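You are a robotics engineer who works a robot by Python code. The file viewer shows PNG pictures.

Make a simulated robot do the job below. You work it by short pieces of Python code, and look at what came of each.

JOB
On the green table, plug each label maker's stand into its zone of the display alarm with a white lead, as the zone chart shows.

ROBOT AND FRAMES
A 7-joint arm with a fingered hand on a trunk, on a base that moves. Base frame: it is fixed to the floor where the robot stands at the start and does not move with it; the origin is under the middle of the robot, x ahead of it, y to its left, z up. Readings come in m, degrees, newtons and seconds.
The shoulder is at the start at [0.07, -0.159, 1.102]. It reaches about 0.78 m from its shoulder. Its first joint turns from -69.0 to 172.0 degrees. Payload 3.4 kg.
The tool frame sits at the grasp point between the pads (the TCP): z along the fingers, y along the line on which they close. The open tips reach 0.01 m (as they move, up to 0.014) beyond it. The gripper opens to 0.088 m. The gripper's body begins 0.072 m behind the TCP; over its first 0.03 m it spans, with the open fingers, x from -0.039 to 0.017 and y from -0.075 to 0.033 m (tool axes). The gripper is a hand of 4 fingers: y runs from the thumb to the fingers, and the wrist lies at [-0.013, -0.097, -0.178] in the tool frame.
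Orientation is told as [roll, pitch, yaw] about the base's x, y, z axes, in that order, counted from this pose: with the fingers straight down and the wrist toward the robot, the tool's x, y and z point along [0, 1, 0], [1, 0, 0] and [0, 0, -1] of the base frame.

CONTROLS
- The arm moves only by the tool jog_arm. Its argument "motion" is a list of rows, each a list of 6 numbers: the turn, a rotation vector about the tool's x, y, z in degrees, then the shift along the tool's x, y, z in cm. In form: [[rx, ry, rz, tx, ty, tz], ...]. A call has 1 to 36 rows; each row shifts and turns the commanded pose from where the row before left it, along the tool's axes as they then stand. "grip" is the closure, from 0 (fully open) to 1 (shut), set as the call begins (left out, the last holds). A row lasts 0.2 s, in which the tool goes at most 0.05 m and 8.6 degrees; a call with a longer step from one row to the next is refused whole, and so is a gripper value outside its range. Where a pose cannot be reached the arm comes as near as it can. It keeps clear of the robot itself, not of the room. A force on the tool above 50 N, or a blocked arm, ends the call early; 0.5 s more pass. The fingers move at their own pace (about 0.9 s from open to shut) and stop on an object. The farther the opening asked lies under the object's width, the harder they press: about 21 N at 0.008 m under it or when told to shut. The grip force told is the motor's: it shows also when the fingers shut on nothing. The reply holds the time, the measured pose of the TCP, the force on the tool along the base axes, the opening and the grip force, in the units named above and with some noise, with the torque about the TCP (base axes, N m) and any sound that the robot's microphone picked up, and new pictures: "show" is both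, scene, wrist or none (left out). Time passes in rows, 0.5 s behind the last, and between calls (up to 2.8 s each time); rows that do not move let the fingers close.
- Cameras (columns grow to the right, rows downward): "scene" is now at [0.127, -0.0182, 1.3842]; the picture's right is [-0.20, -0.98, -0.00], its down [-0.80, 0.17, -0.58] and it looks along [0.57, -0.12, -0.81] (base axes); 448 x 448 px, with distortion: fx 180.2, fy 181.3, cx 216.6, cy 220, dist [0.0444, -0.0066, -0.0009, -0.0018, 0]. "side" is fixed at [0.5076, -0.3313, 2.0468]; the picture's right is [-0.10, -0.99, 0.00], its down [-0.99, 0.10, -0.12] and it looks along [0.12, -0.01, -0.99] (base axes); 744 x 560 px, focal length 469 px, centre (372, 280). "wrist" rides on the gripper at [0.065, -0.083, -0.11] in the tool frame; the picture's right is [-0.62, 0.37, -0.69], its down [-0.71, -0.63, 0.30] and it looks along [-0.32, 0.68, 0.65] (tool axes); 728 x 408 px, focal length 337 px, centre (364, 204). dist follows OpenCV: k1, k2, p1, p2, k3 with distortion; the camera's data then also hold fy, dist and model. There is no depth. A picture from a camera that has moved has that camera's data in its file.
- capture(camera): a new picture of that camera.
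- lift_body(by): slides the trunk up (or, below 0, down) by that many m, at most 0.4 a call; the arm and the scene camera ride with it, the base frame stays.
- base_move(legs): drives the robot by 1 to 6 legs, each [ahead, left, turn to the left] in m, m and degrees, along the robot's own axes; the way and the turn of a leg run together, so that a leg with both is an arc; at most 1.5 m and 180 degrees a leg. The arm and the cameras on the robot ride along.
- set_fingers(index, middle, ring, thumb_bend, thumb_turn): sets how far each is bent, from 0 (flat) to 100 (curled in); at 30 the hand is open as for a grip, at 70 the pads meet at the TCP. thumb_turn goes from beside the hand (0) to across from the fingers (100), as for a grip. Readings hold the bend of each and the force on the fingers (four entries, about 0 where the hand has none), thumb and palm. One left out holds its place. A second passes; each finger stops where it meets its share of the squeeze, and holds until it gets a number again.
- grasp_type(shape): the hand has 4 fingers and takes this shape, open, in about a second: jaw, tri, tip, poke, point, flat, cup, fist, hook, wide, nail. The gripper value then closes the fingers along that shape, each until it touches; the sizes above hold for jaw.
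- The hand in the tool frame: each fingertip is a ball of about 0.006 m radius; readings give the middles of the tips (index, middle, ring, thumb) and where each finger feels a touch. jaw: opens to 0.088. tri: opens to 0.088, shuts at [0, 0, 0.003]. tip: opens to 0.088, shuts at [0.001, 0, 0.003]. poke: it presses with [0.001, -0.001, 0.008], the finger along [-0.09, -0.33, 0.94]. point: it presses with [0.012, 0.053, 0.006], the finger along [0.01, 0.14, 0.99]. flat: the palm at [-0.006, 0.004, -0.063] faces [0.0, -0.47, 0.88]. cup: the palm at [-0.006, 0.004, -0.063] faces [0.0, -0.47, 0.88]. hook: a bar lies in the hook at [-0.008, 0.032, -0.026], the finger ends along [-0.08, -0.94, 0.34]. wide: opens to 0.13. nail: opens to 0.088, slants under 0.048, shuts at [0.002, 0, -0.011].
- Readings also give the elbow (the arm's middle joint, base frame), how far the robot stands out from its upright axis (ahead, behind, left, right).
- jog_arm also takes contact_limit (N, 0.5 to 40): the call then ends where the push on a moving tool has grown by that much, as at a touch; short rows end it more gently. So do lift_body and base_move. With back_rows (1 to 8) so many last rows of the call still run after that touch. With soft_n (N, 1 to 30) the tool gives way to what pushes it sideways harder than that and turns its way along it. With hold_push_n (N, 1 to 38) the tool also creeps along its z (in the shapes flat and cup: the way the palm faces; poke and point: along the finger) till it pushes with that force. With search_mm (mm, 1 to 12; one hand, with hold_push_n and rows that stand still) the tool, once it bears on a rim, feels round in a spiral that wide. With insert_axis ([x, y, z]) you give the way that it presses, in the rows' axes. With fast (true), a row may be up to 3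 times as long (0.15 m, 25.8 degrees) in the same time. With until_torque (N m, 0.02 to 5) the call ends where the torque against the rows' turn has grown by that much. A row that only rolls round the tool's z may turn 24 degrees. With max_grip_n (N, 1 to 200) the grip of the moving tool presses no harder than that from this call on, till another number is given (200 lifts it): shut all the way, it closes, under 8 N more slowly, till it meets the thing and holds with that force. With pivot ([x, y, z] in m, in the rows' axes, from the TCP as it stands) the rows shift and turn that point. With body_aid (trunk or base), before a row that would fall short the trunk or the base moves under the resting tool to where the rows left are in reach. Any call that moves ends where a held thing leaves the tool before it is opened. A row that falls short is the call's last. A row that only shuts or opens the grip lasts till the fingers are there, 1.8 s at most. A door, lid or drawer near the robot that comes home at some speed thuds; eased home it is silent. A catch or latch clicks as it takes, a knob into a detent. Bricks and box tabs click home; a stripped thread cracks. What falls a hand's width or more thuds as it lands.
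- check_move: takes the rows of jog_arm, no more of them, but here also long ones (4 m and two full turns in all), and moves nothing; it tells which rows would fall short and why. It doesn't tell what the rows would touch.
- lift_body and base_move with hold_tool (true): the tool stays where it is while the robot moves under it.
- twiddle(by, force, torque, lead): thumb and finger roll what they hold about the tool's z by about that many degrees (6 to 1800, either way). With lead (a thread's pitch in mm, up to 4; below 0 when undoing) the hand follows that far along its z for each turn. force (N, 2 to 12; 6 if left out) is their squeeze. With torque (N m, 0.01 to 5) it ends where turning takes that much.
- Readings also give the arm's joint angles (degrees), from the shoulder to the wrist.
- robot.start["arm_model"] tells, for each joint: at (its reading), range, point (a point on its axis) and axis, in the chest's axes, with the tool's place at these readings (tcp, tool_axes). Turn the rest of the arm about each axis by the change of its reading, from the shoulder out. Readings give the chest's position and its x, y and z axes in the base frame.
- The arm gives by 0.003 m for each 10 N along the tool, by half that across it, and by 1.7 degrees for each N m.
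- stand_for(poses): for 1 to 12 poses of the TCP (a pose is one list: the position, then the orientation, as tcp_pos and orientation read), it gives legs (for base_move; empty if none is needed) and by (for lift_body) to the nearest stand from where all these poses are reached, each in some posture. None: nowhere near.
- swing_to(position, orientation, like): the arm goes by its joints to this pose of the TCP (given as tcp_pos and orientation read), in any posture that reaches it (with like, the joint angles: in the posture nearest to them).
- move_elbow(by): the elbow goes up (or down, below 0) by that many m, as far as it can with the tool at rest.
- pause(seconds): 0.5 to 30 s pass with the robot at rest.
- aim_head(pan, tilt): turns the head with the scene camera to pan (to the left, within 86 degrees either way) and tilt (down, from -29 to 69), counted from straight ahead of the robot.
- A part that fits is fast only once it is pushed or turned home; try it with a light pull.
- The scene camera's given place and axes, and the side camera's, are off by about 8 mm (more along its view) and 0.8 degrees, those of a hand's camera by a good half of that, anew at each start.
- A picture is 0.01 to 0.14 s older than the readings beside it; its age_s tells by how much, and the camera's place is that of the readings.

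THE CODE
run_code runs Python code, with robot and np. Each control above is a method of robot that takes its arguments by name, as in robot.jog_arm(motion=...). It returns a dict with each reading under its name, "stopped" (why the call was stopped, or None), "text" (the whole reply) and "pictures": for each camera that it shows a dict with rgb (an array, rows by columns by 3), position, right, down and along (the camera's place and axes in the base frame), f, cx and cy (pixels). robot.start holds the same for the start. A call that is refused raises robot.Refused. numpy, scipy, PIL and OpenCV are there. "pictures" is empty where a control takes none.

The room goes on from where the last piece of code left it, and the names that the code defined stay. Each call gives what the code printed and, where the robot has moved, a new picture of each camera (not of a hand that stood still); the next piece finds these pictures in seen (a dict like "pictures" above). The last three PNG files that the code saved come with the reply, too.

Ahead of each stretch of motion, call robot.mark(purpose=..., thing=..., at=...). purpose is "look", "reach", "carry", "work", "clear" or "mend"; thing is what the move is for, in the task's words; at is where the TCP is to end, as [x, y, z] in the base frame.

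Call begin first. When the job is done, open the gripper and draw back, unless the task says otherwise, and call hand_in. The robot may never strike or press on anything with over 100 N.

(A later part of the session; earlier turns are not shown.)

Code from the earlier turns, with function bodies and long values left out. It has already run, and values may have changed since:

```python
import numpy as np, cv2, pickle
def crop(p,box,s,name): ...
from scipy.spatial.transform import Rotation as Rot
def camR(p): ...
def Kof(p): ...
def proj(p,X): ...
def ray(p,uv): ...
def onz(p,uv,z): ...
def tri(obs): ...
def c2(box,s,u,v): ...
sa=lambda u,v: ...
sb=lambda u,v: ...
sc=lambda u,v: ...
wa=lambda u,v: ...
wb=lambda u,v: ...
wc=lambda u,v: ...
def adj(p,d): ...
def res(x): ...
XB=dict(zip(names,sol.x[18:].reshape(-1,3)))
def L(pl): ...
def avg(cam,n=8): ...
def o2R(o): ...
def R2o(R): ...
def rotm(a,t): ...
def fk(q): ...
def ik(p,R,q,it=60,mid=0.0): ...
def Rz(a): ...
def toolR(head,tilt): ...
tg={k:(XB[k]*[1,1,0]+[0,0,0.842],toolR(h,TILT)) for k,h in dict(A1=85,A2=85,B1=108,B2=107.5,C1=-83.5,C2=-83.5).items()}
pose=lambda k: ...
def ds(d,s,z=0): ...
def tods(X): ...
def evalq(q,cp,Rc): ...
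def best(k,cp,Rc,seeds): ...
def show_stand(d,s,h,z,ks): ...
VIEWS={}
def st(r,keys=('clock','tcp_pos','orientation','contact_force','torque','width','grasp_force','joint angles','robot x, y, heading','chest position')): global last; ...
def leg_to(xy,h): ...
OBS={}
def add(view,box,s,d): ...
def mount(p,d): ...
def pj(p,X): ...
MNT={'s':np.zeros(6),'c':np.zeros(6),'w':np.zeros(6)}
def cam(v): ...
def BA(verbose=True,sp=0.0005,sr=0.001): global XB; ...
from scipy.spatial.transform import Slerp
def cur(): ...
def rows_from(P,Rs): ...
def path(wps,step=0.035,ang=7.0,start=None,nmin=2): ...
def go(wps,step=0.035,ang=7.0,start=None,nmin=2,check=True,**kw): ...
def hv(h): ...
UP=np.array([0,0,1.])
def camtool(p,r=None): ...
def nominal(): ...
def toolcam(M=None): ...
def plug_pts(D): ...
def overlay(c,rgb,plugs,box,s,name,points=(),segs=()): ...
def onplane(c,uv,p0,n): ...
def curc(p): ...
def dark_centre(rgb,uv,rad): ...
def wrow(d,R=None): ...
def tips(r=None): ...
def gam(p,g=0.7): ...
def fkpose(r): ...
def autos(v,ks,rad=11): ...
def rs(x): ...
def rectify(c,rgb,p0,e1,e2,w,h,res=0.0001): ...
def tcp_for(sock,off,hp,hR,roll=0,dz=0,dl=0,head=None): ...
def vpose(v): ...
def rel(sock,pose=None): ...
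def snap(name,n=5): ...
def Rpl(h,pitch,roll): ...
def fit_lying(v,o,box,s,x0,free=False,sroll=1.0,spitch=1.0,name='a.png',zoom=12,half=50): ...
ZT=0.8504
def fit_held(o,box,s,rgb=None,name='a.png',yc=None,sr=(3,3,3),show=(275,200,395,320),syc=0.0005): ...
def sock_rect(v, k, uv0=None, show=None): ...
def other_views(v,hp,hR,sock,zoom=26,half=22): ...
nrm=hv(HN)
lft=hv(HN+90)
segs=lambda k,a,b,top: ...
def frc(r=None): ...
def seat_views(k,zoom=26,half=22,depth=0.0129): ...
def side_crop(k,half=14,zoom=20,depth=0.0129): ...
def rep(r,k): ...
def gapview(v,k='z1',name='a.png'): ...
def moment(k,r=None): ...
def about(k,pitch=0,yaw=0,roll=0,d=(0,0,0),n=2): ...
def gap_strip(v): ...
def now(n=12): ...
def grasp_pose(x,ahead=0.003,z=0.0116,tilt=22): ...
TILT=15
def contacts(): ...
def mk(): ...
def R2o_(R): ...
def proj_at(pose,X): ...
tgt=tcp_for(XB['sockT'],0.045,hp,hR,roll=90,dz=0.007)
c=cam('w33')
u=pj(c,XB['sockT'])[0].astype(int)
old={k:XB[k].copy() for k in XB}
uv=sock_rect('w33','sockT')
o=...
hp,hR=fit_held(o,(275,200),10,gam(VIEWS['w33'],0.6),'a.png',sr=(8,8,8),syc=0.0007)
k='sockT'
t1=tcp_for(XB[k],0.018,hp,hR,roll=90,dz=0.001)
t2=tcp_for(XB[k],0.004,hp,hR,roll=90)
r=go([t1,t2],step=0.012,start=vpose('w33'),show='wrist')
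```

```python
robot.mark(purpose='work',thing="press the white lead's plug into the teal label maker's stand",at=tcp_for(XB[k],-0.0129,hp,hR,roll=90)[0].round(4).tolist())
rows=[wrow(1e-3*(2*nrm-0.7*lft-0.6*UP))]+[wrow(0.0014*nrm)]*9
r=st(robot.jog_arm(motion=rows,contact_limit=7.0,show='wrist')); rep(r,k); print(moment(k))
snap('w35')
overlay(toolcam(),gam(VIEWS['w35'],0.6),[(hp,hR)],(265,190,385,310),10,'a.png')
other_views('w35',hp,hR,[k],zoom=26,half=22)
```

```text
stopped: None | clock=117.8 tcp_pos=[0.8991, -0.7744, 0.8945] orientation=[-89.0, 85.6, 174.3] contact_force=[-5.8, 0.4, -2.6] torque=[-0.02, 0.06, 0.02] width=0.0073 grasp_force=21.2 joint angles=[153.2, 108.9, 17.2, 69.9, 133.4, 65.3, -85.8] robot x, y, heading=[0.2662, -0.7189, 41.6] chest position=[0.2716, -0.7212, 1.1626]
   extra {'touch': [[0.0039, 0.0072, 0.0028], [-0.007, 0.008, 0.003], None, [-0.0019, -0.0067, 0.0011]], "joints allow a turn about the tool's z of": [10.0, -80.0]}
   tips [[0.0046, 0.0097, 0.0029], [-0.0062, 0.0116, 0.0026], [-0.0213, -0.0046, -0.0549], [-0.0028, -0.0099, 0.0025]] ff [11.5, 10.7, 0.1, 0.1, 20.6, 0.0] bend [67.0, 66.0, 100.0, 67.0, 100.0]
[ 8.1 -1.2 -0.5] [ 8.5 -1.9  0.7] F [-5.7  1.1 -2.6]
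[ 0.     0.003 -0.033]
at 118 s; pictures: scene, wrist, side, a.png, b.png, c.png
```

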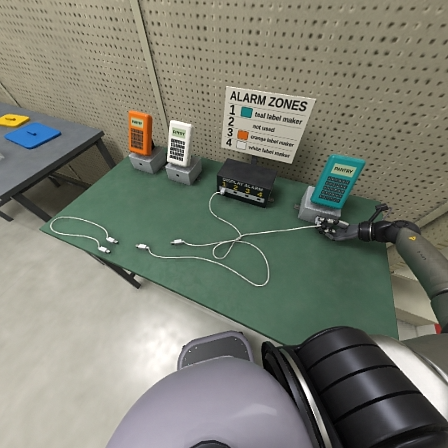

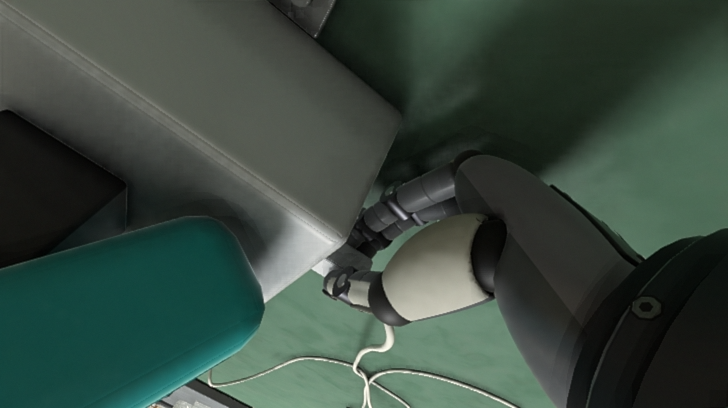

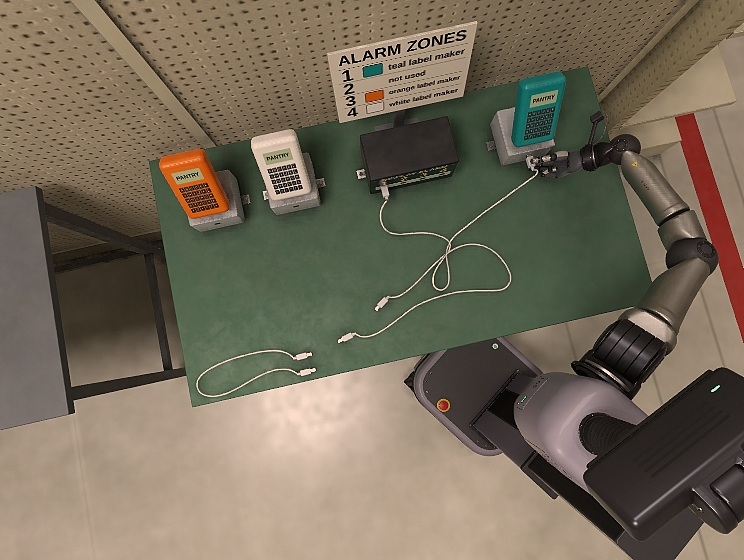

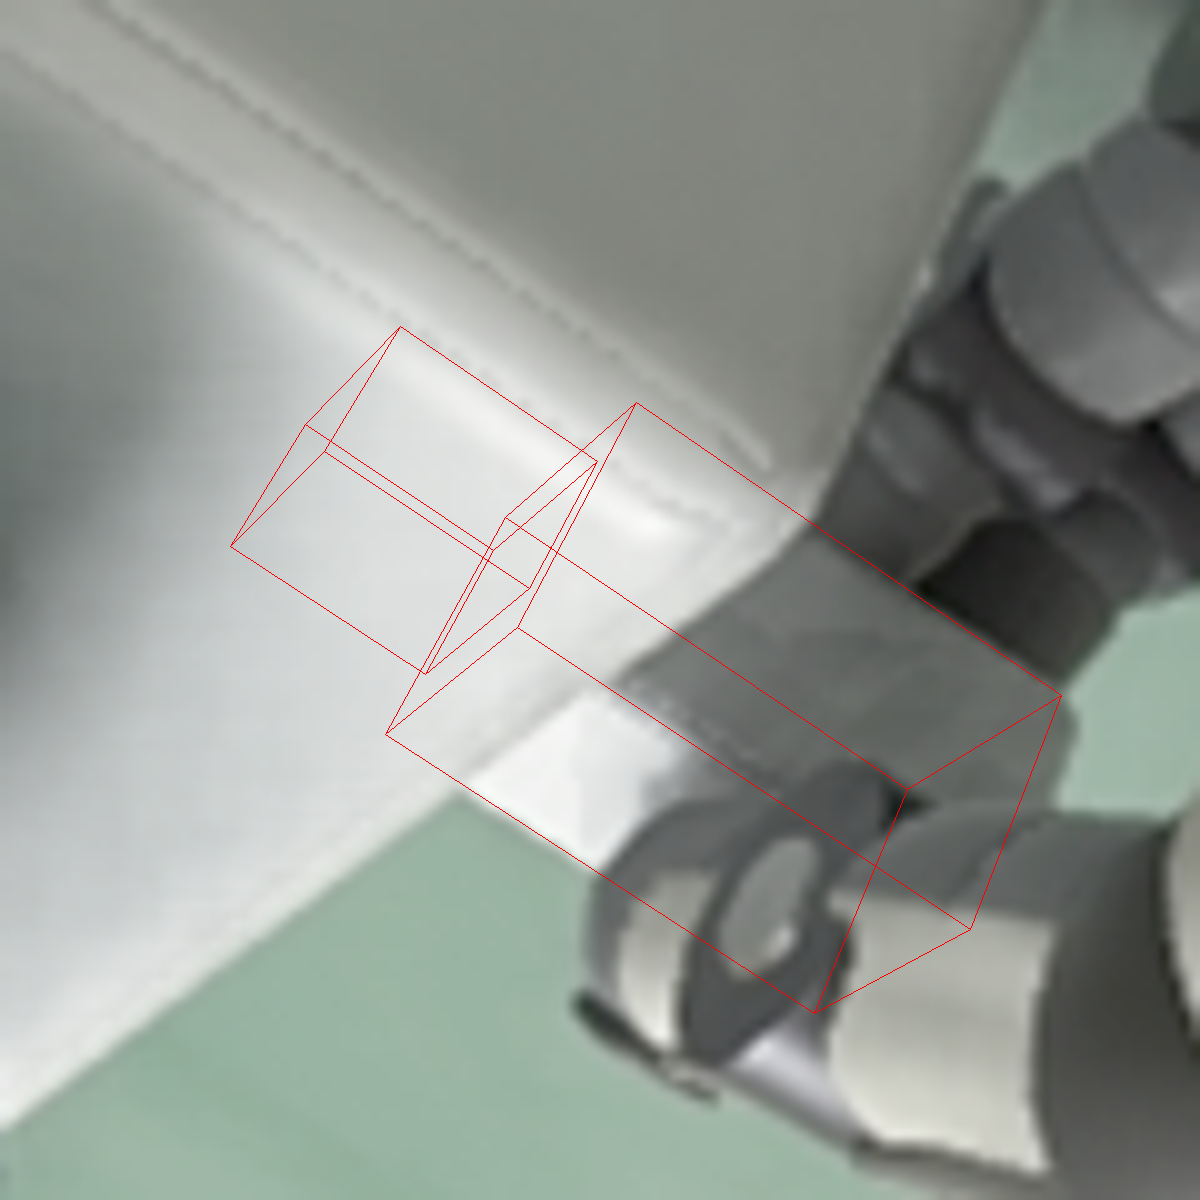

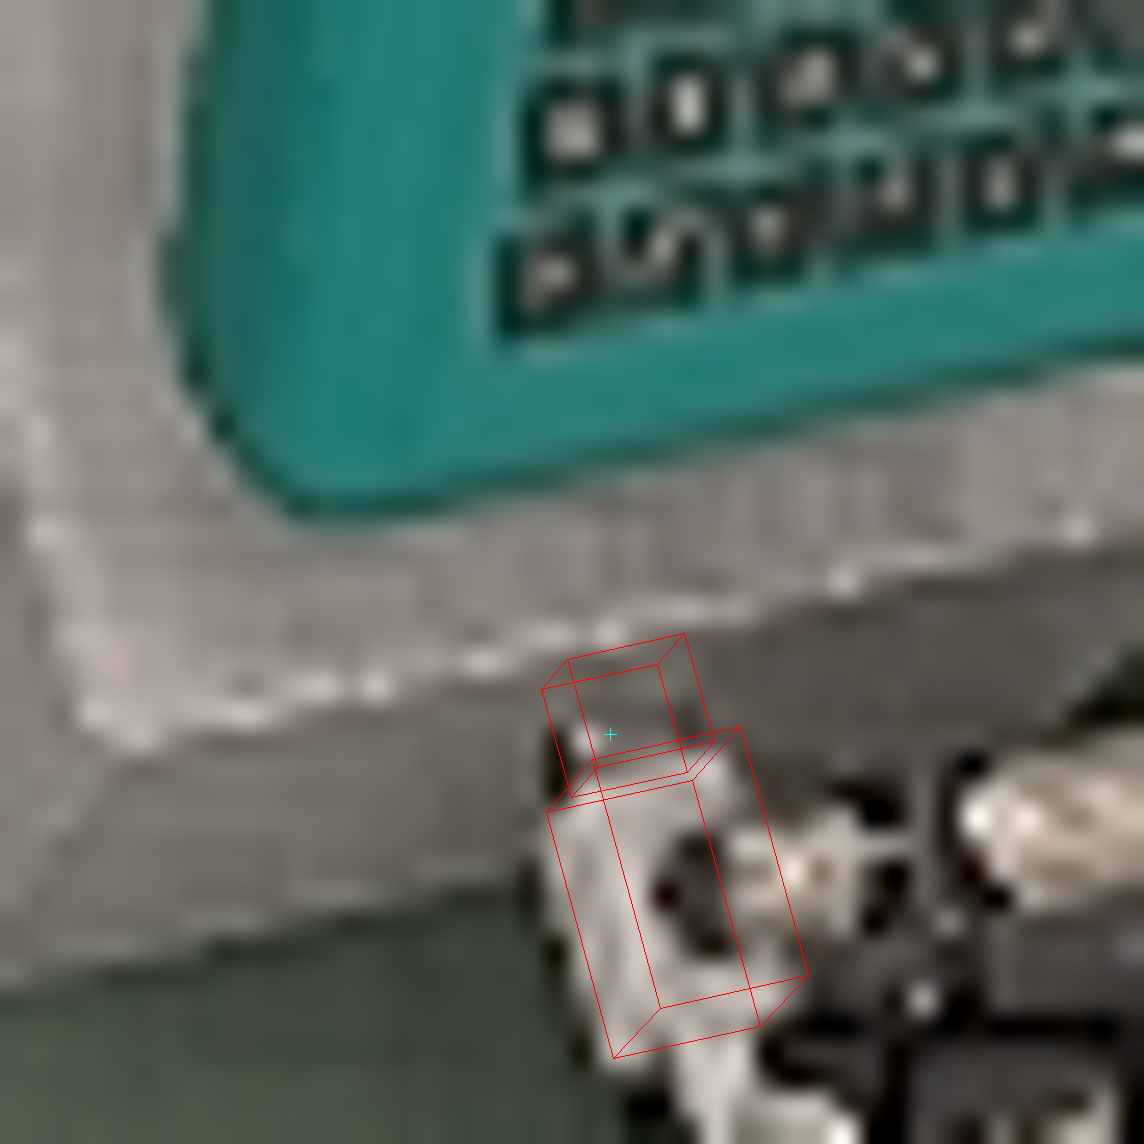

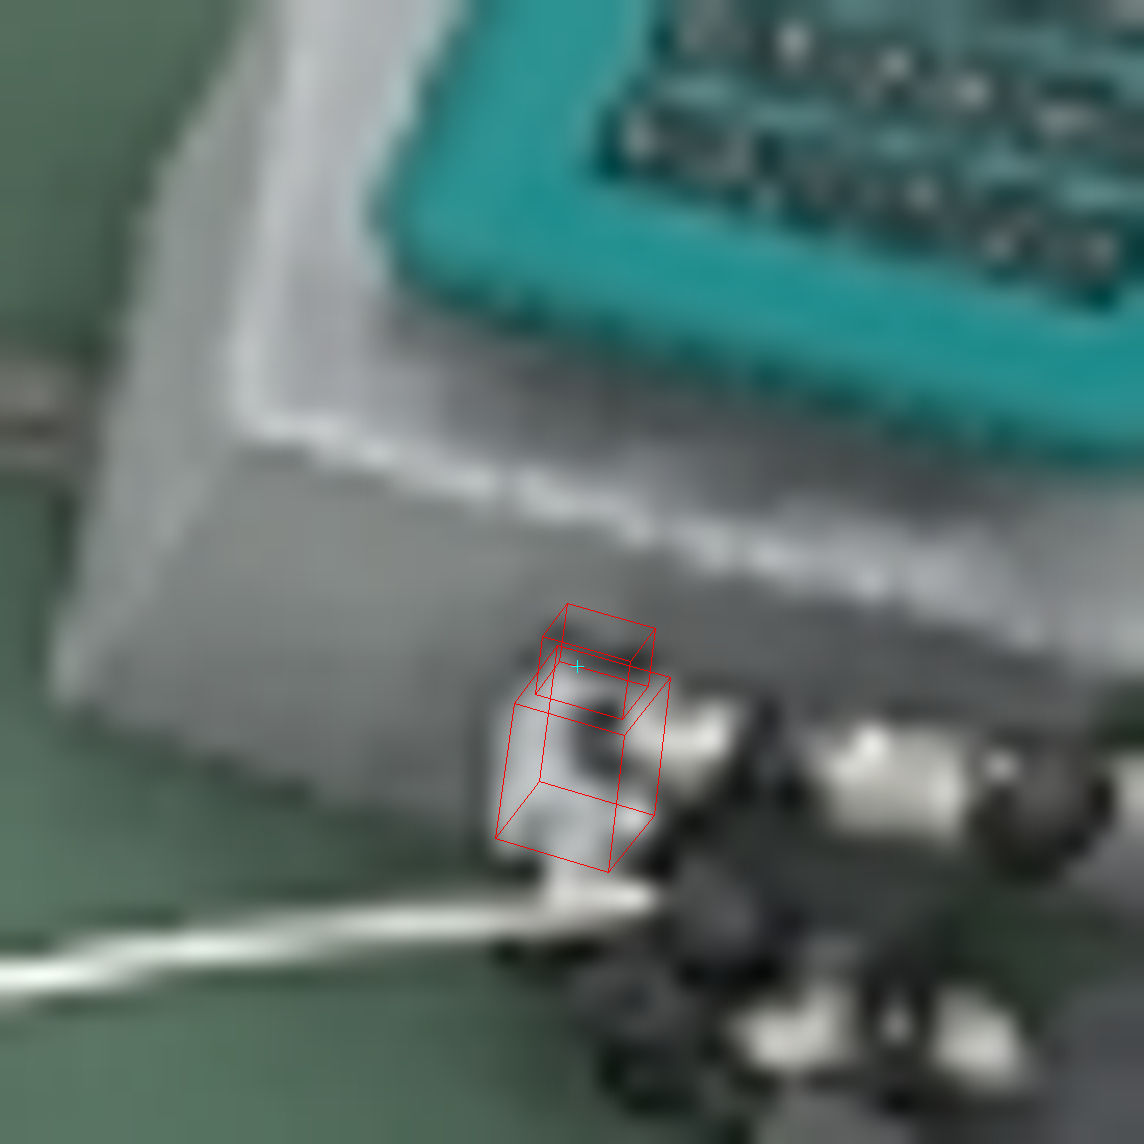

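```python
print(robot.check_move(motion=about(k,pitch=5,d=(18,0,1),n=6))['text'])
def push(k,pitch,yaw,d,n=4,lim=None):
    rows=about(k,pitch=pitch,yaw=yaw,d=d,n=n)+[[0]*6]*2
    r=st(robot.jog_arm(motion=rows,show='wrist',**({'contact_limit':lim} if lim else {}))); rep(r,k); print('   M',moment(k),'heard',r.get('heard')); return r
r=push(k,2.0,-0.3,(7,0.3,-0.2),n=5)
```

```text
would fall short: row 6 (row 6: joint 1 at its end (1 is at the shoulder); short by 0.003 m and 1.0 degrees; another posture of the arm reaches the last pose; with body_aid the robot looks for a place from which the rows are in reach)
fingertips at the last pose, as now bent (base frame): [[0.923, -0.769, 0.888], [0.912, -0.768, 0.889], [0.893, -0.824, 0.907], [0.918, -0.769, 0.909]]
stopped: None | clock=119.4 tcp_pos=[0.9037, -0.7734, 0.896] orientation=[-86.0, 83.9, 177.2] contact_force=[-10.6, -1.8, -0.9] torque=[-0.05, -0.02, 0.05] width=0.0074 grasp_force=21.1 joint angles=[158.5, 107.7, 12.0, 67.0, 134.2, 67.0, -85.0] robot x, y, heading=[0.2662, -0.7189, 41.6] chest position=[0.2694, -0.7204, 1.1632]
   extra {'mean force': [-10.31, -1.73, -0.64], 'touch': [[0.0039, 0.0074, 0.0033], [-0.0074, 0.0079, 0.003], None, [-0.0027, -0.0072, 0.0026]], "joints allow a turn about the tool's z of": [0.0, -80.0]}
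   tips [[0.0034, 0.0095, 0.003], [-0.0073, 0.0101, 0.0032], [-0.0213, -0.0046, -0.0549], [-0.0028, -0.0099, 0.0025]] ff [11.2, 10.4, 0.0, 0.0, 20.9, 0.0] bend [67.0, 66.0, 100.0, 67.0, 100.0]
[12.8 -0.8  0.1] [12.7 -2.  -1.3] F [-10.4  -0.5  -0.6]
   M [-0.049 -0.033  0.017] heard None
at 119 s; pictures: scene, wrist, side
```

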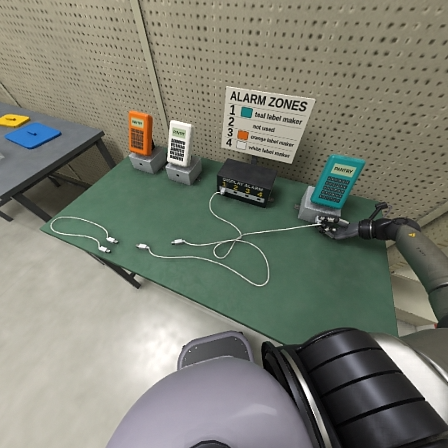

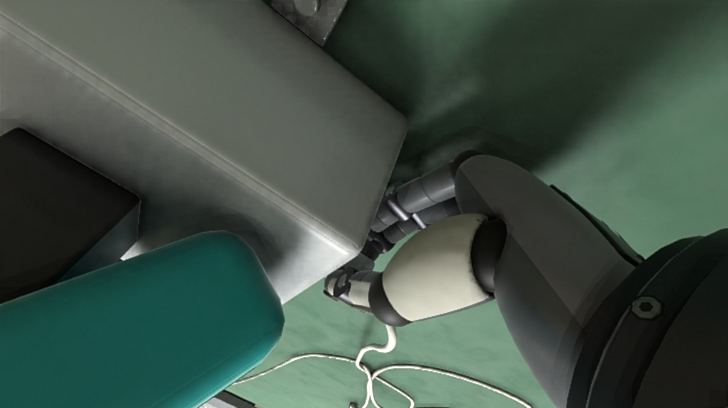

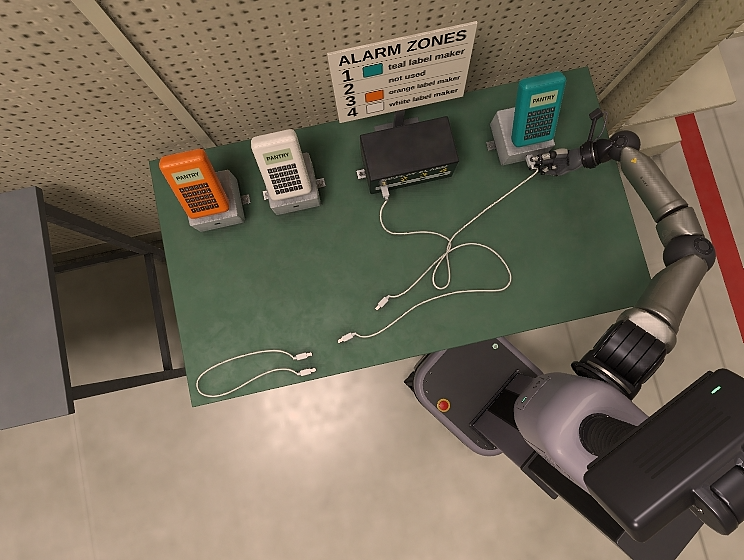

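```python
print(robot.check_move(motion=about(k,pitch=0.8,d=(6,0,0.4),n=5))['text'])
r=push(k,0.8,0.1,(6,0,0.4),n=5)
```

```text
every row is in reach
fingertips at the last pose, as now bent (base frame): [[0.917, -0.769, 0.886], [0.905, -0.768, 0.887], [0.887, -0.824, 0.904], [0.913, -0.769, 0.907]]
stopped: None | clock=121.0 tcp_pos=[0.9073, -0.7728, 0.8953] orientation=[-83.2, 82.8, -179.5] contact_force=[-16.6, -2.4, -0.9] torque=[-0.01, -0.02, 0.01] width=0.0072 grasp_force=20.9 joint angles=[164.4, 107.4, 6.8, 64.4, 133.7, 68.7, -84.5] robot x, y, heading=[0.2661, -0.7189, 41.6] chest position=[0.268, -0.7217, 1.1639]
   extra {'mean force': [-17.25, -2.64, -1.32], 'touch': [[0.0044, 0.0071, 0.0028], [-0.0082, 0.0075, 0.0032], None, [-0.0042, -0.0061, 0.0017]], "joints allow a turn about the tool's z of": [0.0, -80.0], 'heard': 'snap'}
   tips [[0.0034, 0.0095, 0.003], [-0.0073, 0.0101, 0.0032], [-0.0213, -0.0046, -0.0549], [-0.0044, -0.0104, 0.0013]] ff [11.1, 10.6, 0.1, 0.0, 20.3, 0.1] bend [67.0, 66.0, 100.0, 67.0, 100.0]
[16.4 -0.4 -1.2] [16.7 -0.  -0.7] F [-17.4  -0.5  -1.3]
   M [-0.007 -0.038 -0.05 ] heard snap
at 121 s; pictures: scene, wrist, side
```

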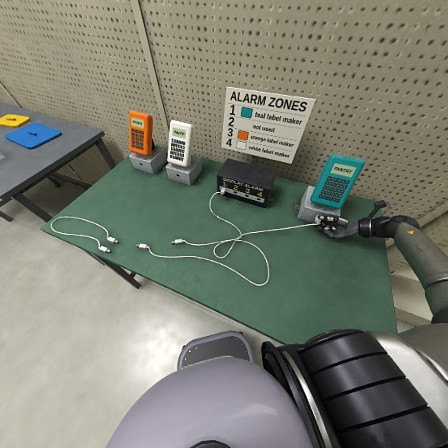

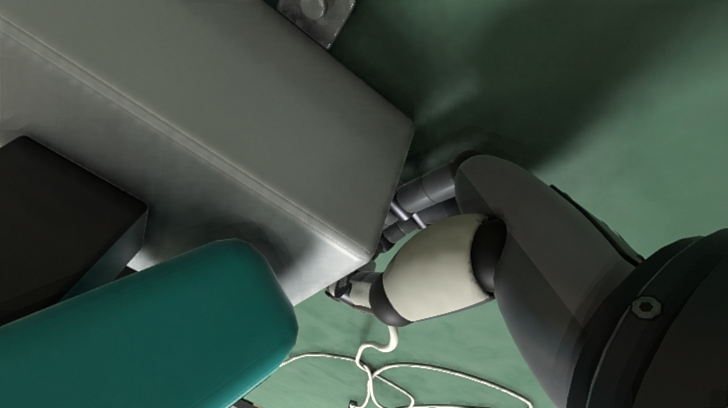

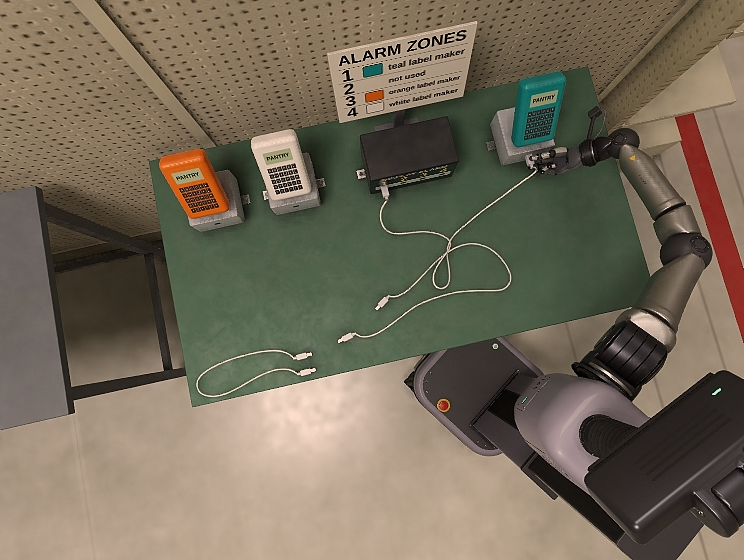

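```python
r=push(k,-3.0,0,(-15,0,-0.6),n=6)
side_crop(k)
```

```text
stopped: None | clock=122.9 tcp_pos=[0.9028, -0.7732, 0.895] orientation=[-94.1, 85.9, 168.9] contact_force=[7.0, 0.7, 0.0] torque=[0.04, -0.02, -0.01] width=0.0073 grasp_force=21.3 joint angles=[151.4, 107.9, 17.6, 70.5, 135.6, 63.7, -86.5] robot x, y, heading=[0.2664, -0.7189, 41.6] chest position=[0.2738, -0.7205, 1.1627]
   extra {'mean force': [6.0, 0.44, 0.28], 'touch': [[0.0066, 0.0068, 0.0031], [-0.0066, 0.0078, 0.0034], None, [-0.0013, -0.0066, 0.0033]], "joints allow a turn about the tool's z of": [10.0, -80.0]}
   tips [[0.0074, 0.0093, 0.0036], [-0.0054, 0.0115, 0.0035], [-0.0213, -0.0046, -0.0549], [-0.0014, -0.0102, 0.0028]] ff [10.8, 9.6, 0.0, 0.0, 21.0, 0.1] bend [66.0, 66.0, 100.0, 67.0, 100.0]
[11.9 -0.6  0.2] [11.4  0.2  0.7] F [ 6.  -0.3  0.3]
   M [ 0.036 -0.021  0.019] heard None
at 123 s; pictures: scene, wrist, side
```

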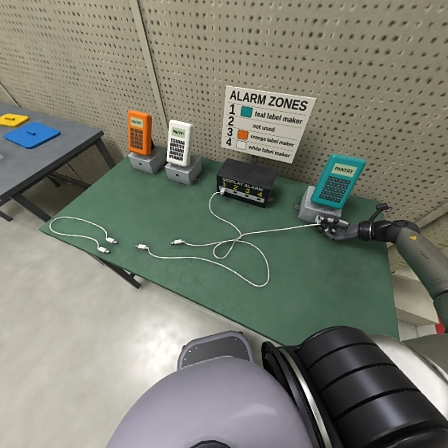

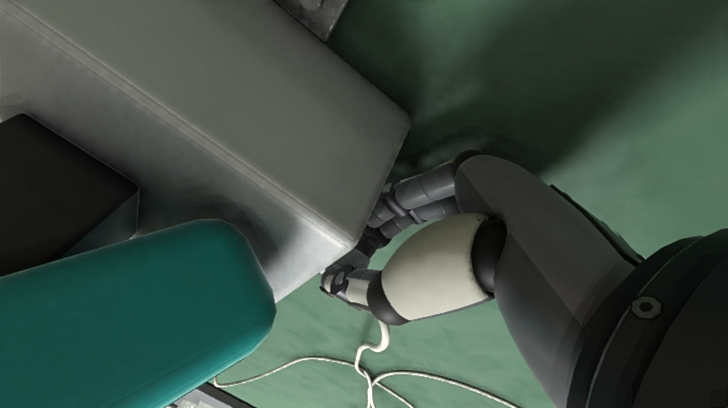

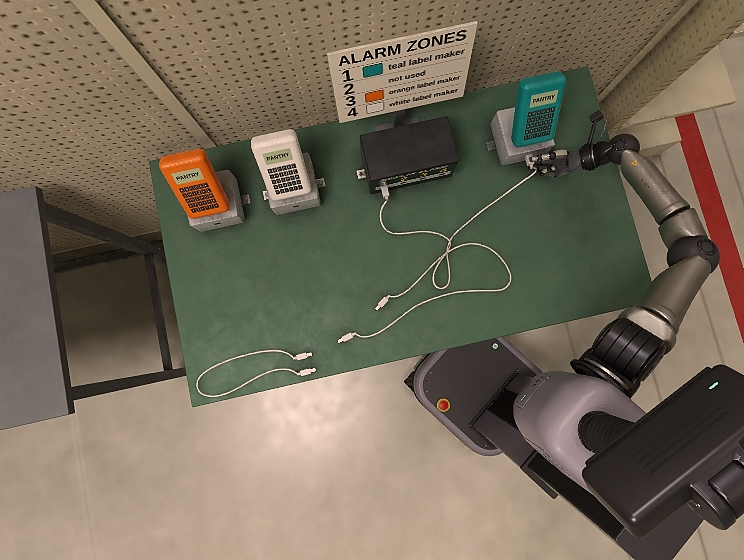

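```python
q,_=avg('side',10); cs=mount(q,MNT['s']); SIDE=q
crop(gam(q,0.8),(325,280,405,360),14,'a.png')
crop(gam(q,0.8),(330,170,560,360),5,'b.png')
```

```text
at 123 s; pictures: a.png, b.png
```

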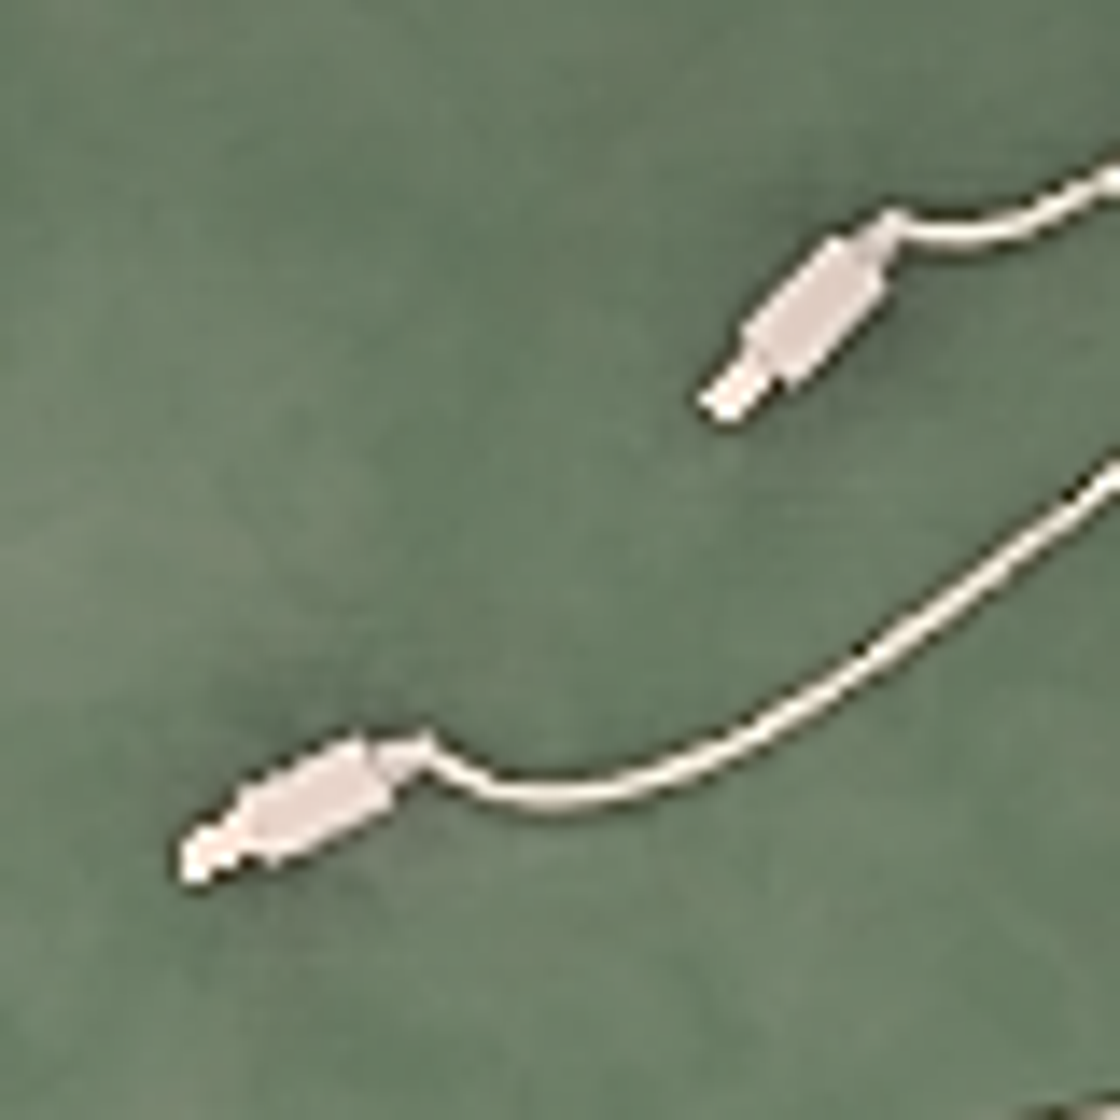

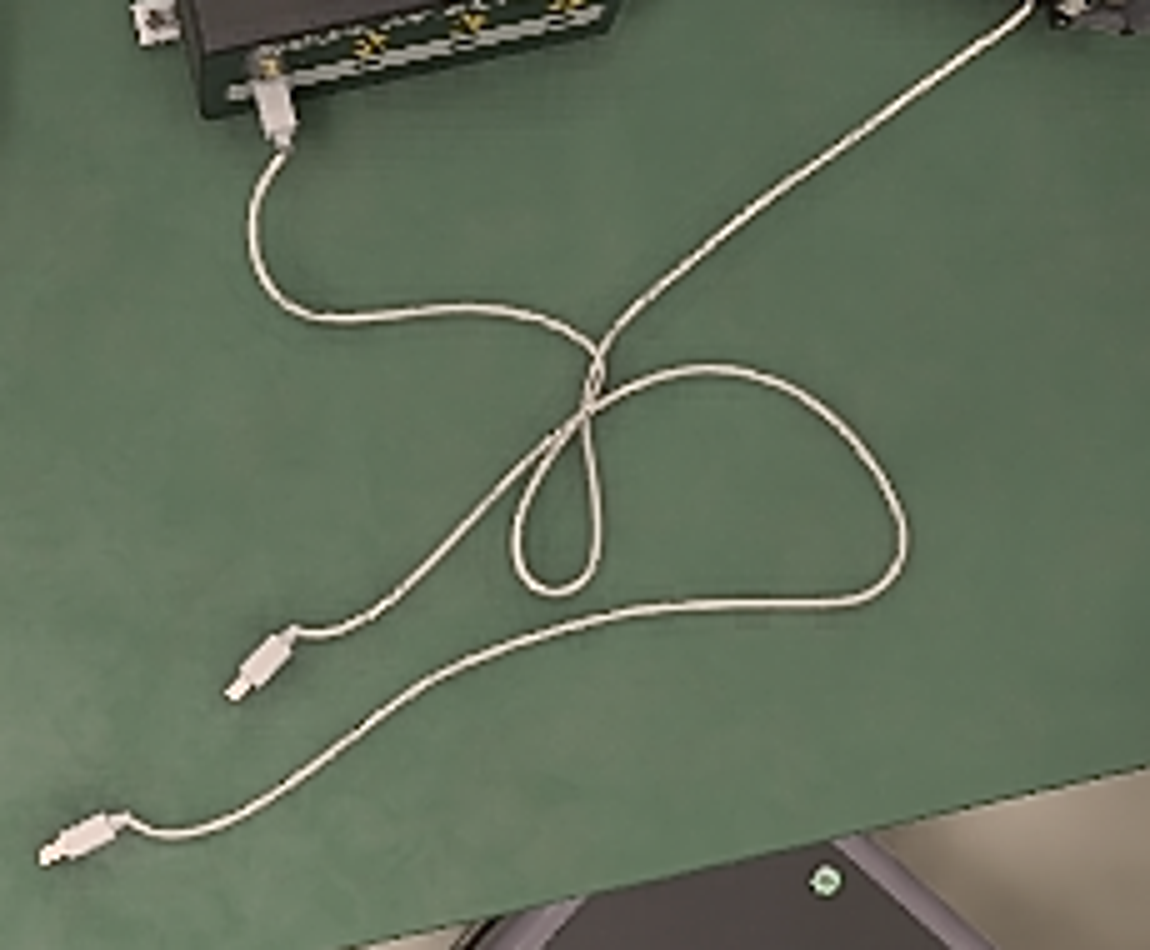

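```python
def side_plug(nose,tail,cen,box=(325,280),s=14):
    a=onz(cs,np.array([c2(box,s,*nose)]),ZT+0.012)[0]; b=onz(cs,np.array([c2(box,s,*tail)]),ZT+0.012)[0]; c=onz(cs,np.array([c2(box,s,*cen)]),ZT+0.012)[0]
    return np.array([c[0],c[1],ZT+0.0076,np.degrees(np.arctan2(*(a-b)[1::-1])),0,0])
xB1=side_plug((713,415),(897,217),(813,312)); xB2=side_plug((183,865),(430,745),(313,803))
print(xB1,xB2)
tg['B1']=grasp_pose(xB1,tilt=15); tg['B2']=grasp_pose(xB2,tilt=15)
print(tods([0.2664,-0.7189,0]))
for d,s,h,z in [(-0.215,-0.838,34.6,1.163),(-0.2,-0.51,30,1.163),(-0.2,-0.45,30,1.163),(-0.2,-0.45,35,1.12)]:
    show_stand(d,s,h,z,['B1','B2','z3s','z3','sockOs','sockO','C1','C2','sockWs','sockW','z4s','z4'])
```

```text
[  0.587   -0.364    0.858  131.3846   0.       0.    ] [  0.5087  -0.2665   0.858  110.1431   0.       0.    ]
[-0.2153 -0.8381  0.    ]
stand -0.215 -0.838 34.6 1.163 [ 0.2667 -0.7188  1.163 ]
   B1 marg 32 cl 0.20 [ 99.  25.  55. 112.  37.  52. -60.] [ 0.2  -0.86  1.19]
   B2 marg 19 cl 0.18 [ 89.  -4.  67.  88.  49.  75. -48.] [ 0.13 -0.73  1.15]
   z3s marg 37 cl 0.27 [ 95.  74.  54. 107. 114.   8. -36.] [ 0.16 -1.09  1.16]
   z3 marg 39 cl 0.27 [ 62.  68.  95.  86. 125.  24. -55.] [ 0.17 -1.07  1.1 ]
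   sockOs none
   sockO none
   C1 none
   C2 none
   sockWs marg 34 cl 0.21 [75. 11. 85. 48. 88. 21. -6.] [ 0.17 -0.8   1.09]
   sockW none
   z4s marg 36 cl 0.27 [ 80.  84.  70. 108. 126.  15. -54.] [ 0.13 -1.12  1.15]
   z4 marg 29 cl 0.27 [ 57.  75.  98.  88. 135.  26. -67.] [ 0.15 -1.09  1.11]
stand -0.2 -0.51 30 1.163 [ 0.2418 -0.3914  1.163 ]
   B1 none
   B2 none
   z3s marg 27 cl 0.23 [128. 120.  44.  88. 127.  65. -86.] [-0.01 -0.87  1.07]
   z3 marg 10 cl 0.25 [160. 110.  14.  66. 130.  69. -91.] [ 0.07 -0.84  1.07]
   sockOs marg 57 cl 0.25 [78. 34. 77. 84. 62. 18. 24.] [ 0.21 -0.6   1.11]
   sockO marg 50 cl 0.24 [ 71.  27.  90.  61. 101.  23. -26.] [ 0.2  -0.58  1.08]
   C1 marg 34 cl 0.21 [ 80.  15.  78.  87. 121.  81. 101.] [ 0.2  -0.52  1.11]
   C2 marg 37 cl 0.18 [ 79.  14.  78.  94. 119.  78. 108.] [ 0.2  -0.51  1.1 ]
   sockWs marg 36 cl 0.27 [112.  59.  30. 108.  74.  -5.  14.] [ 0.19 -0.74  1.2 ]
   sockW marg 56 cl 0.26 [112.  40.  15.  88.  67. -26.  37.] [ 0.21 -0.65  1.22]
   z4s marg 37 cl 0.27 [133.  59. -46.  78.  56. -76.  27.] [ 0.16 -0.78  1.23]
   z4 marg 39 cl 0.28 [111.  67. -15.  53.  45. -76.  44.] [ 0.16 -0.78  1.18]
stand -0.2 -0.45 30 1.163 [ 0.2346 -0.3318  1.163 ]
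   B1 none
   B2 none
   z3s marg 27 cl 0.24 [130. 120.  46.  76. 128.  75. -93.] [-0.   -0.81  1.07]
   z3 marg 0 cl 0.25 [170. 111.  10.  49. 129.  80. -99.] [ 0.08 -0.77  1.07]
   sockOs marg 50 cl 0.26 [79. 45. 76. 94. 60. 17. 23.] [ 0.21 -0.6   1.11]
   sockO marg 59 cl 0.25 [ 71.  39.  88.  73. 102.  21. -27.] [ 0.21 -0.58  1.09]
   C1 marg 37 cl 0.18 [ 82.  27.  75. 102. 119.  78. 102.] [ 0.21 -0.51  1.12]
   C2 marg 36 cl 0.15 [ 82.  25.  74. 108. 118.  73. 109.] [ 0.21 -0.5   1.12]
   sockWs marg 34 cl 0.27 [ 92.  80.  58. 110. 127.  13. -55.] [ 0.14 -0.75  1.15]
   sockW marg 33 cl 0.27 [ 60.  72.  96.  90. 131.  26. -64.] [ 0.16 -0.72  1.11]
   z4s marg 30 cl 0.24 [ 134.  117.   45.   62.  129.   84. -100.] [ 0.01 -0.81  1.07]
   z4 none
stand -0.2 -0.45 35 1.12 [ 0.2346 -0.3318  1.12  ]
   B1 none
   B2 none
   z3s marg 21 cl 0.23 [122. 126.  62.  79. 126.  81. -88.] [-0.01 -0.8   1.03]
   z3 marg 30 cl 0.25 [140. 110.  40.  56. 132.  81. -96.] [ 0.07 -0.78  1.05]
   sockOs marg 42 cl 0.27 [ 96.  52.  61. 102.  58.  15.  35.] [ 0.22 -0.6   1.13]
   sockO marg 62 cl 0.27 [ 79.  50.  82.  82.  99.  21. -17.] [ 0.22 -0.59  1.08]
   C1 marg 35 cl 0.18 [ 89.  35.  75. 109. 124.  78. 106.] [ 0.23 -0.51  1.11]
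   C2 marg 29 cl 0.15 [ 89.  33.  74. 115. 123.  73. 112.] [ 0.23 -0.5   1.11]
   sockWs marg 28 cl 0.26 [123.  94.  36. 116. 109.  23. -38.] [ 0.12 -0.76  1.1 ]
   sockW marg 29 cl 0.28 [ 79.  82.  79.  97. 135.  26. -61.] [ 0.16 -0.73  1.1 ]
   z4s marg 25 cl 0.23 [120. 122.  63.  65. 130.  87. -97.] [ 0.01 -0.8   1.05]
   z4 marg 10 cl 0.26 [ 160.  105.   20.   33.  135.   92. -106.] [ 0.11 -0.76  1.05]
at 123 s; pictures: none, as the robot has not moved
```

```python
def release(k,fw=3.5):
    p,R=cur()
    pe=p+1e-3*(fw*nrm+1.5*UP)-0.028*R[:,2]+0.006*UP-0.004*nrm
    robot.mark(purpose='clear',thing='the plugged-in white lead',at=pe.round(4).tolist())
    rows=[wrow(1e-3*(fw*nrm+0.5*UP)),wrow(1e-3*UP),wrow(-0.006*R[:,2]+0.0005*UP),wrow(-0.011*R[:,2]+0.0015*UP-0.001*nrm),wrow(-0.011*R[:,2]+0.004*UP-0.003*nrm)]
    r=st(robot.jog_arm(motion=rows,grip=0.77,show='wrist')); tips(); return r
r=release(k)
seat_views(k)
```

```text
stopped: None | clock=124.4 tcp_pos=[0.8959, -0.801, 0.9033] orientation=[-93.3, 85.8, 169.7] contact_force=[-0.2, 1.2, -0.2] torque=[0.0, 0.02, 0.01] width=0.0196 grasp_force=0.0 joint angles=[144.4, 109.5, 26.8, 69.5, 134.4, 68.2, -87.6] robot x, y, heading=[0.2663, -0.7189, 41.6] chest position=[0.2724, -0.7211, 1.1628]
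   extra {"joints allow a turn about the tool's z of": [10.0, -80.0]}
   tips [[0.0075, 0.0164, 0.0038], [-0.007, 0.0157, 0.0029], [-0.021, -0.0055, -0.0466], [0.0001, -0.017, 0.003]] ff [0.0, 0.0, 0.0, 0.1, 0.0, 0.0] bend [61.0, 61.0, 95.0, 61.0, 100.0]
at 124 s; pictures: scene, wrist, side, b.png, c.png
```

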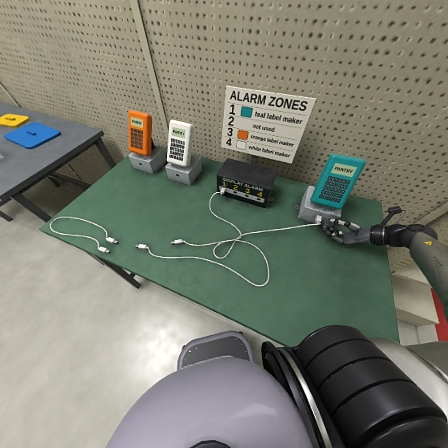

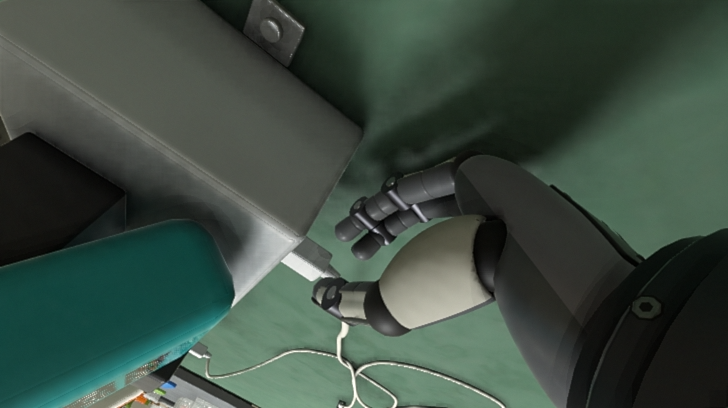

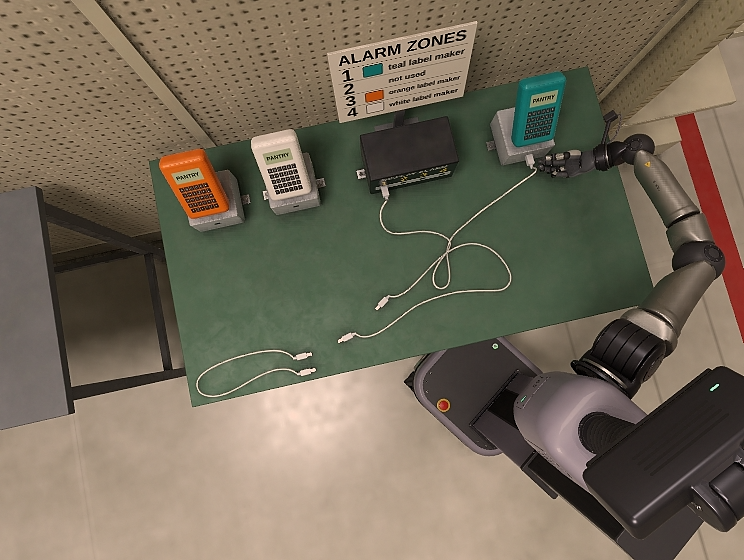

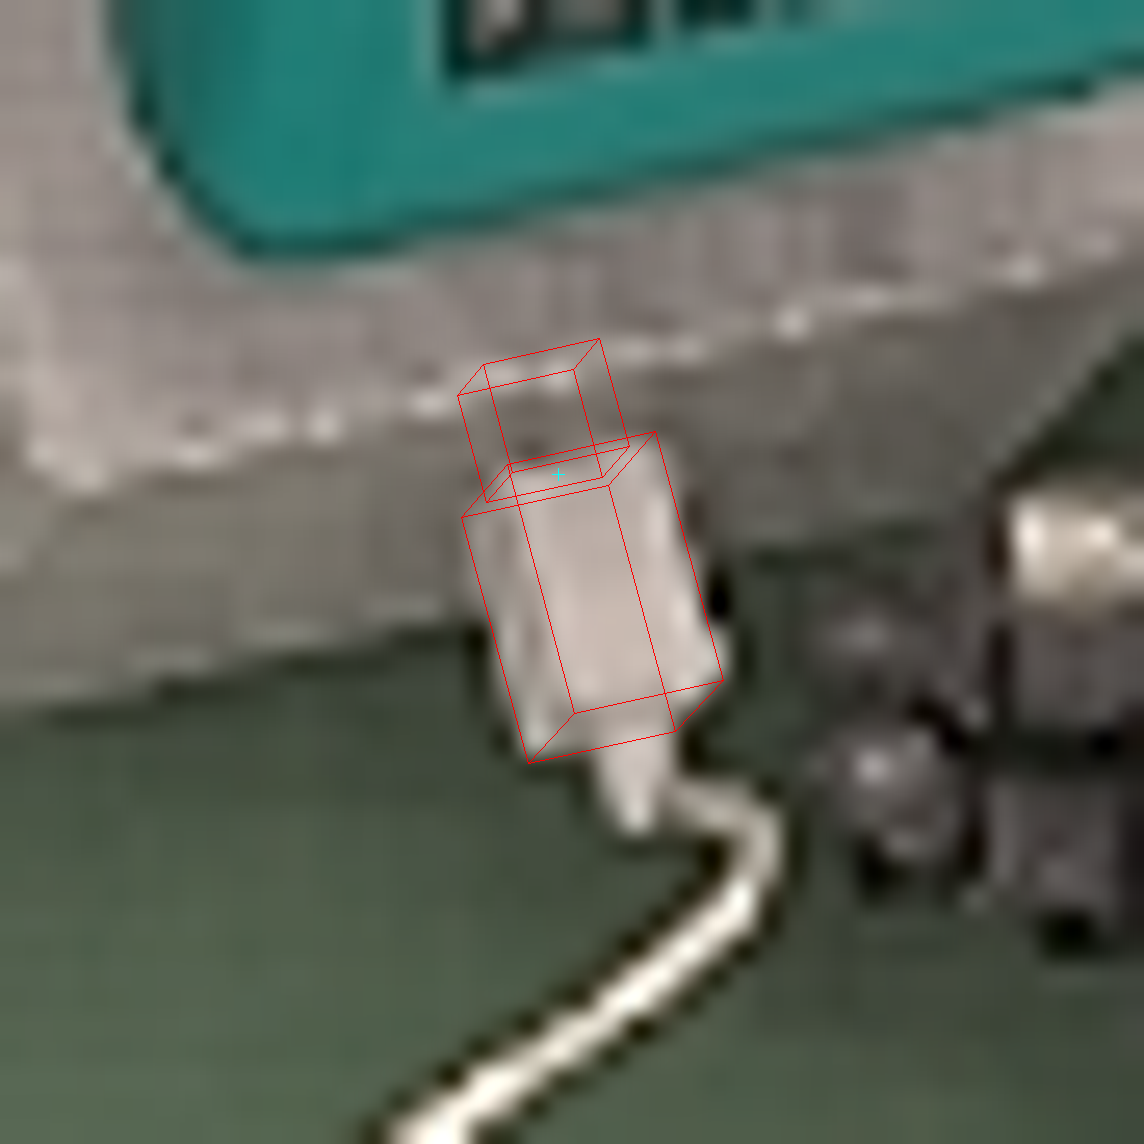

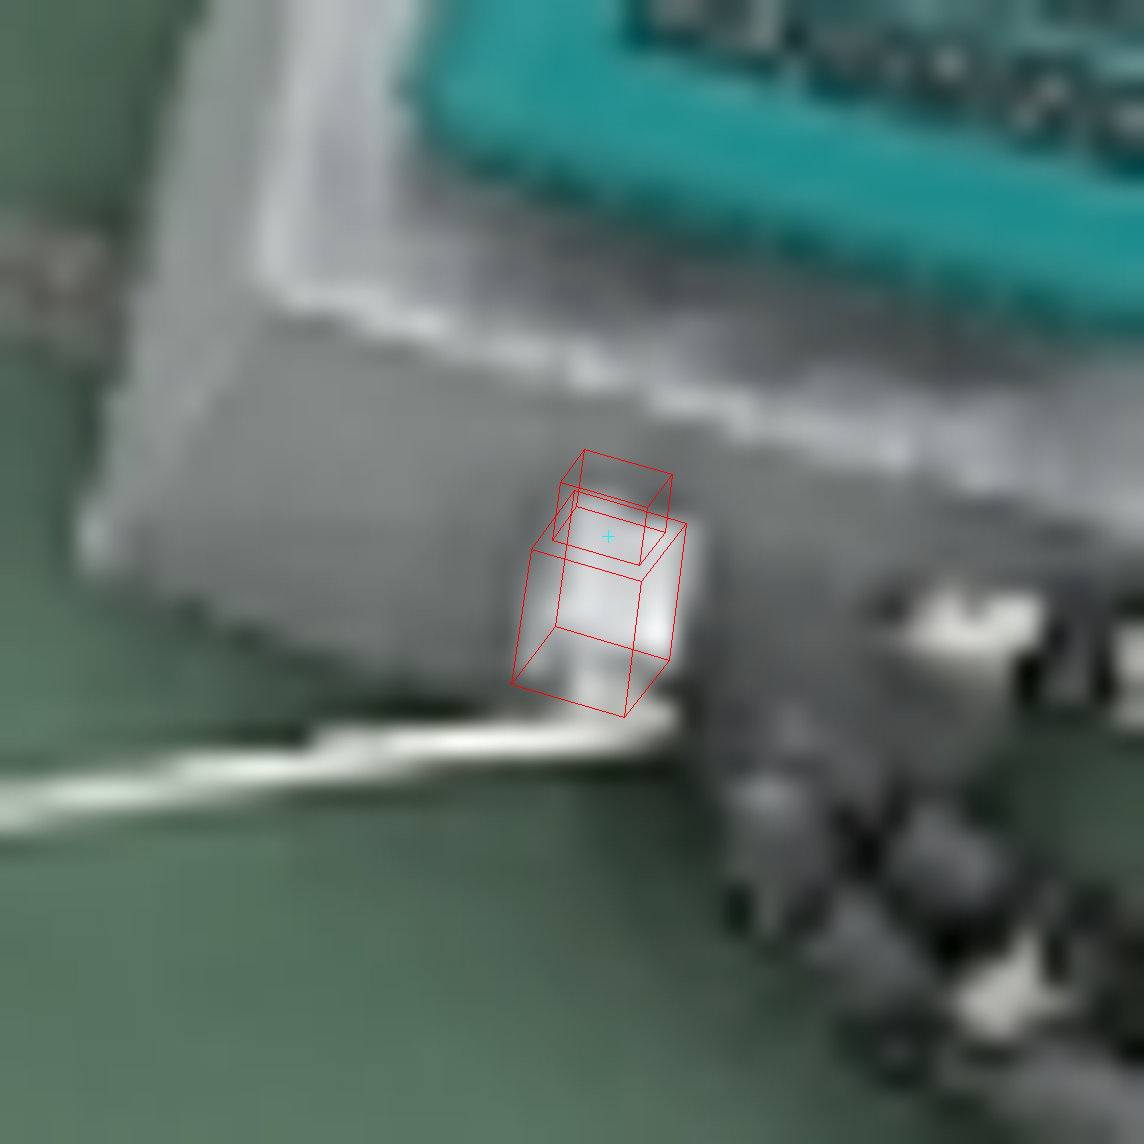

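```python
def hover(x,up=0.04,back=0.010):
    pg,Rg=grasp_pose(x,ahead=0.003,z=0.0118,tilt=TILT); return pg+up*UP-back*hv(x[3]),Rg
p0,R0_=now(1); ph,Rh=hover(xB2)
sl=Slerp([0,1],Rot.from_matrix([R0_,Rh]))
wp=[(p0-0.055*nrm-0.005*lft+0.04*UP,R0_),(np.array([0.72,-0.64,0.985]),sl(0.3).as_matrix()),(np.array([0.58,-0.39,0.965]),sl(0.8).as_matrix()),(ph,Rh)]
rows=path(wp,0.04,7.0,(p0,R0_)); c=robot.check_move(motion=rows); print(len(rows),c['text'])
if 'short' not in c['text']:
    robot.mark(purpose='reach',thing='plug of the white lead for zone 3',at=grasp_pose(xB2,tilt=TILT)[0].round(4).tolist())
    r=st(robot.jog_arm(motion=rows,grip=0.7,show='wrist'))
    snap('w36'); u=pj(cam('w36'),xB2[:3])[0].astype(int); box=(u[0]-55,u[1]-55,u[0]+45,u[1]+45); print(box)
    crop(gam(VIEWS['w36'],0.6),box,12,'a.png')
```

```text
23 every row is in reach
fingertips at the last pose, as now bent (base frame): [[0.524, -0.267, 0.896], [0.529, -0.28, 0.893], [0.517, -0.312, 0.938], [0.495, -0.285, 0.895]]
stopped: None | clock=130.2 tcp_pos=[0.5114, -0.2804, 0.8991] orientation=[14.7, 0.2, 20.1] contact_force=[0.1, -0.3, -1.0] torque=[0.01, 0.03, -0.01] width=0.0243 grasp_force=0.1 joint angles=[104.2, -6.7, 59.1, 93.2, 61.8, 68.2, -41.4] robot x, y, heading=[0.2663, -0.7189, 41.6] chest position=[0.2717, -0.7194, 1.164]
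   extra {"joints allow a turn about the tool's z of": [90.0, -210.0]}
(np.int64(235), np.int64(214), np.int64(335), np.int64(314))
at 130 s; pictures: scene, wrist, side, a.png
```

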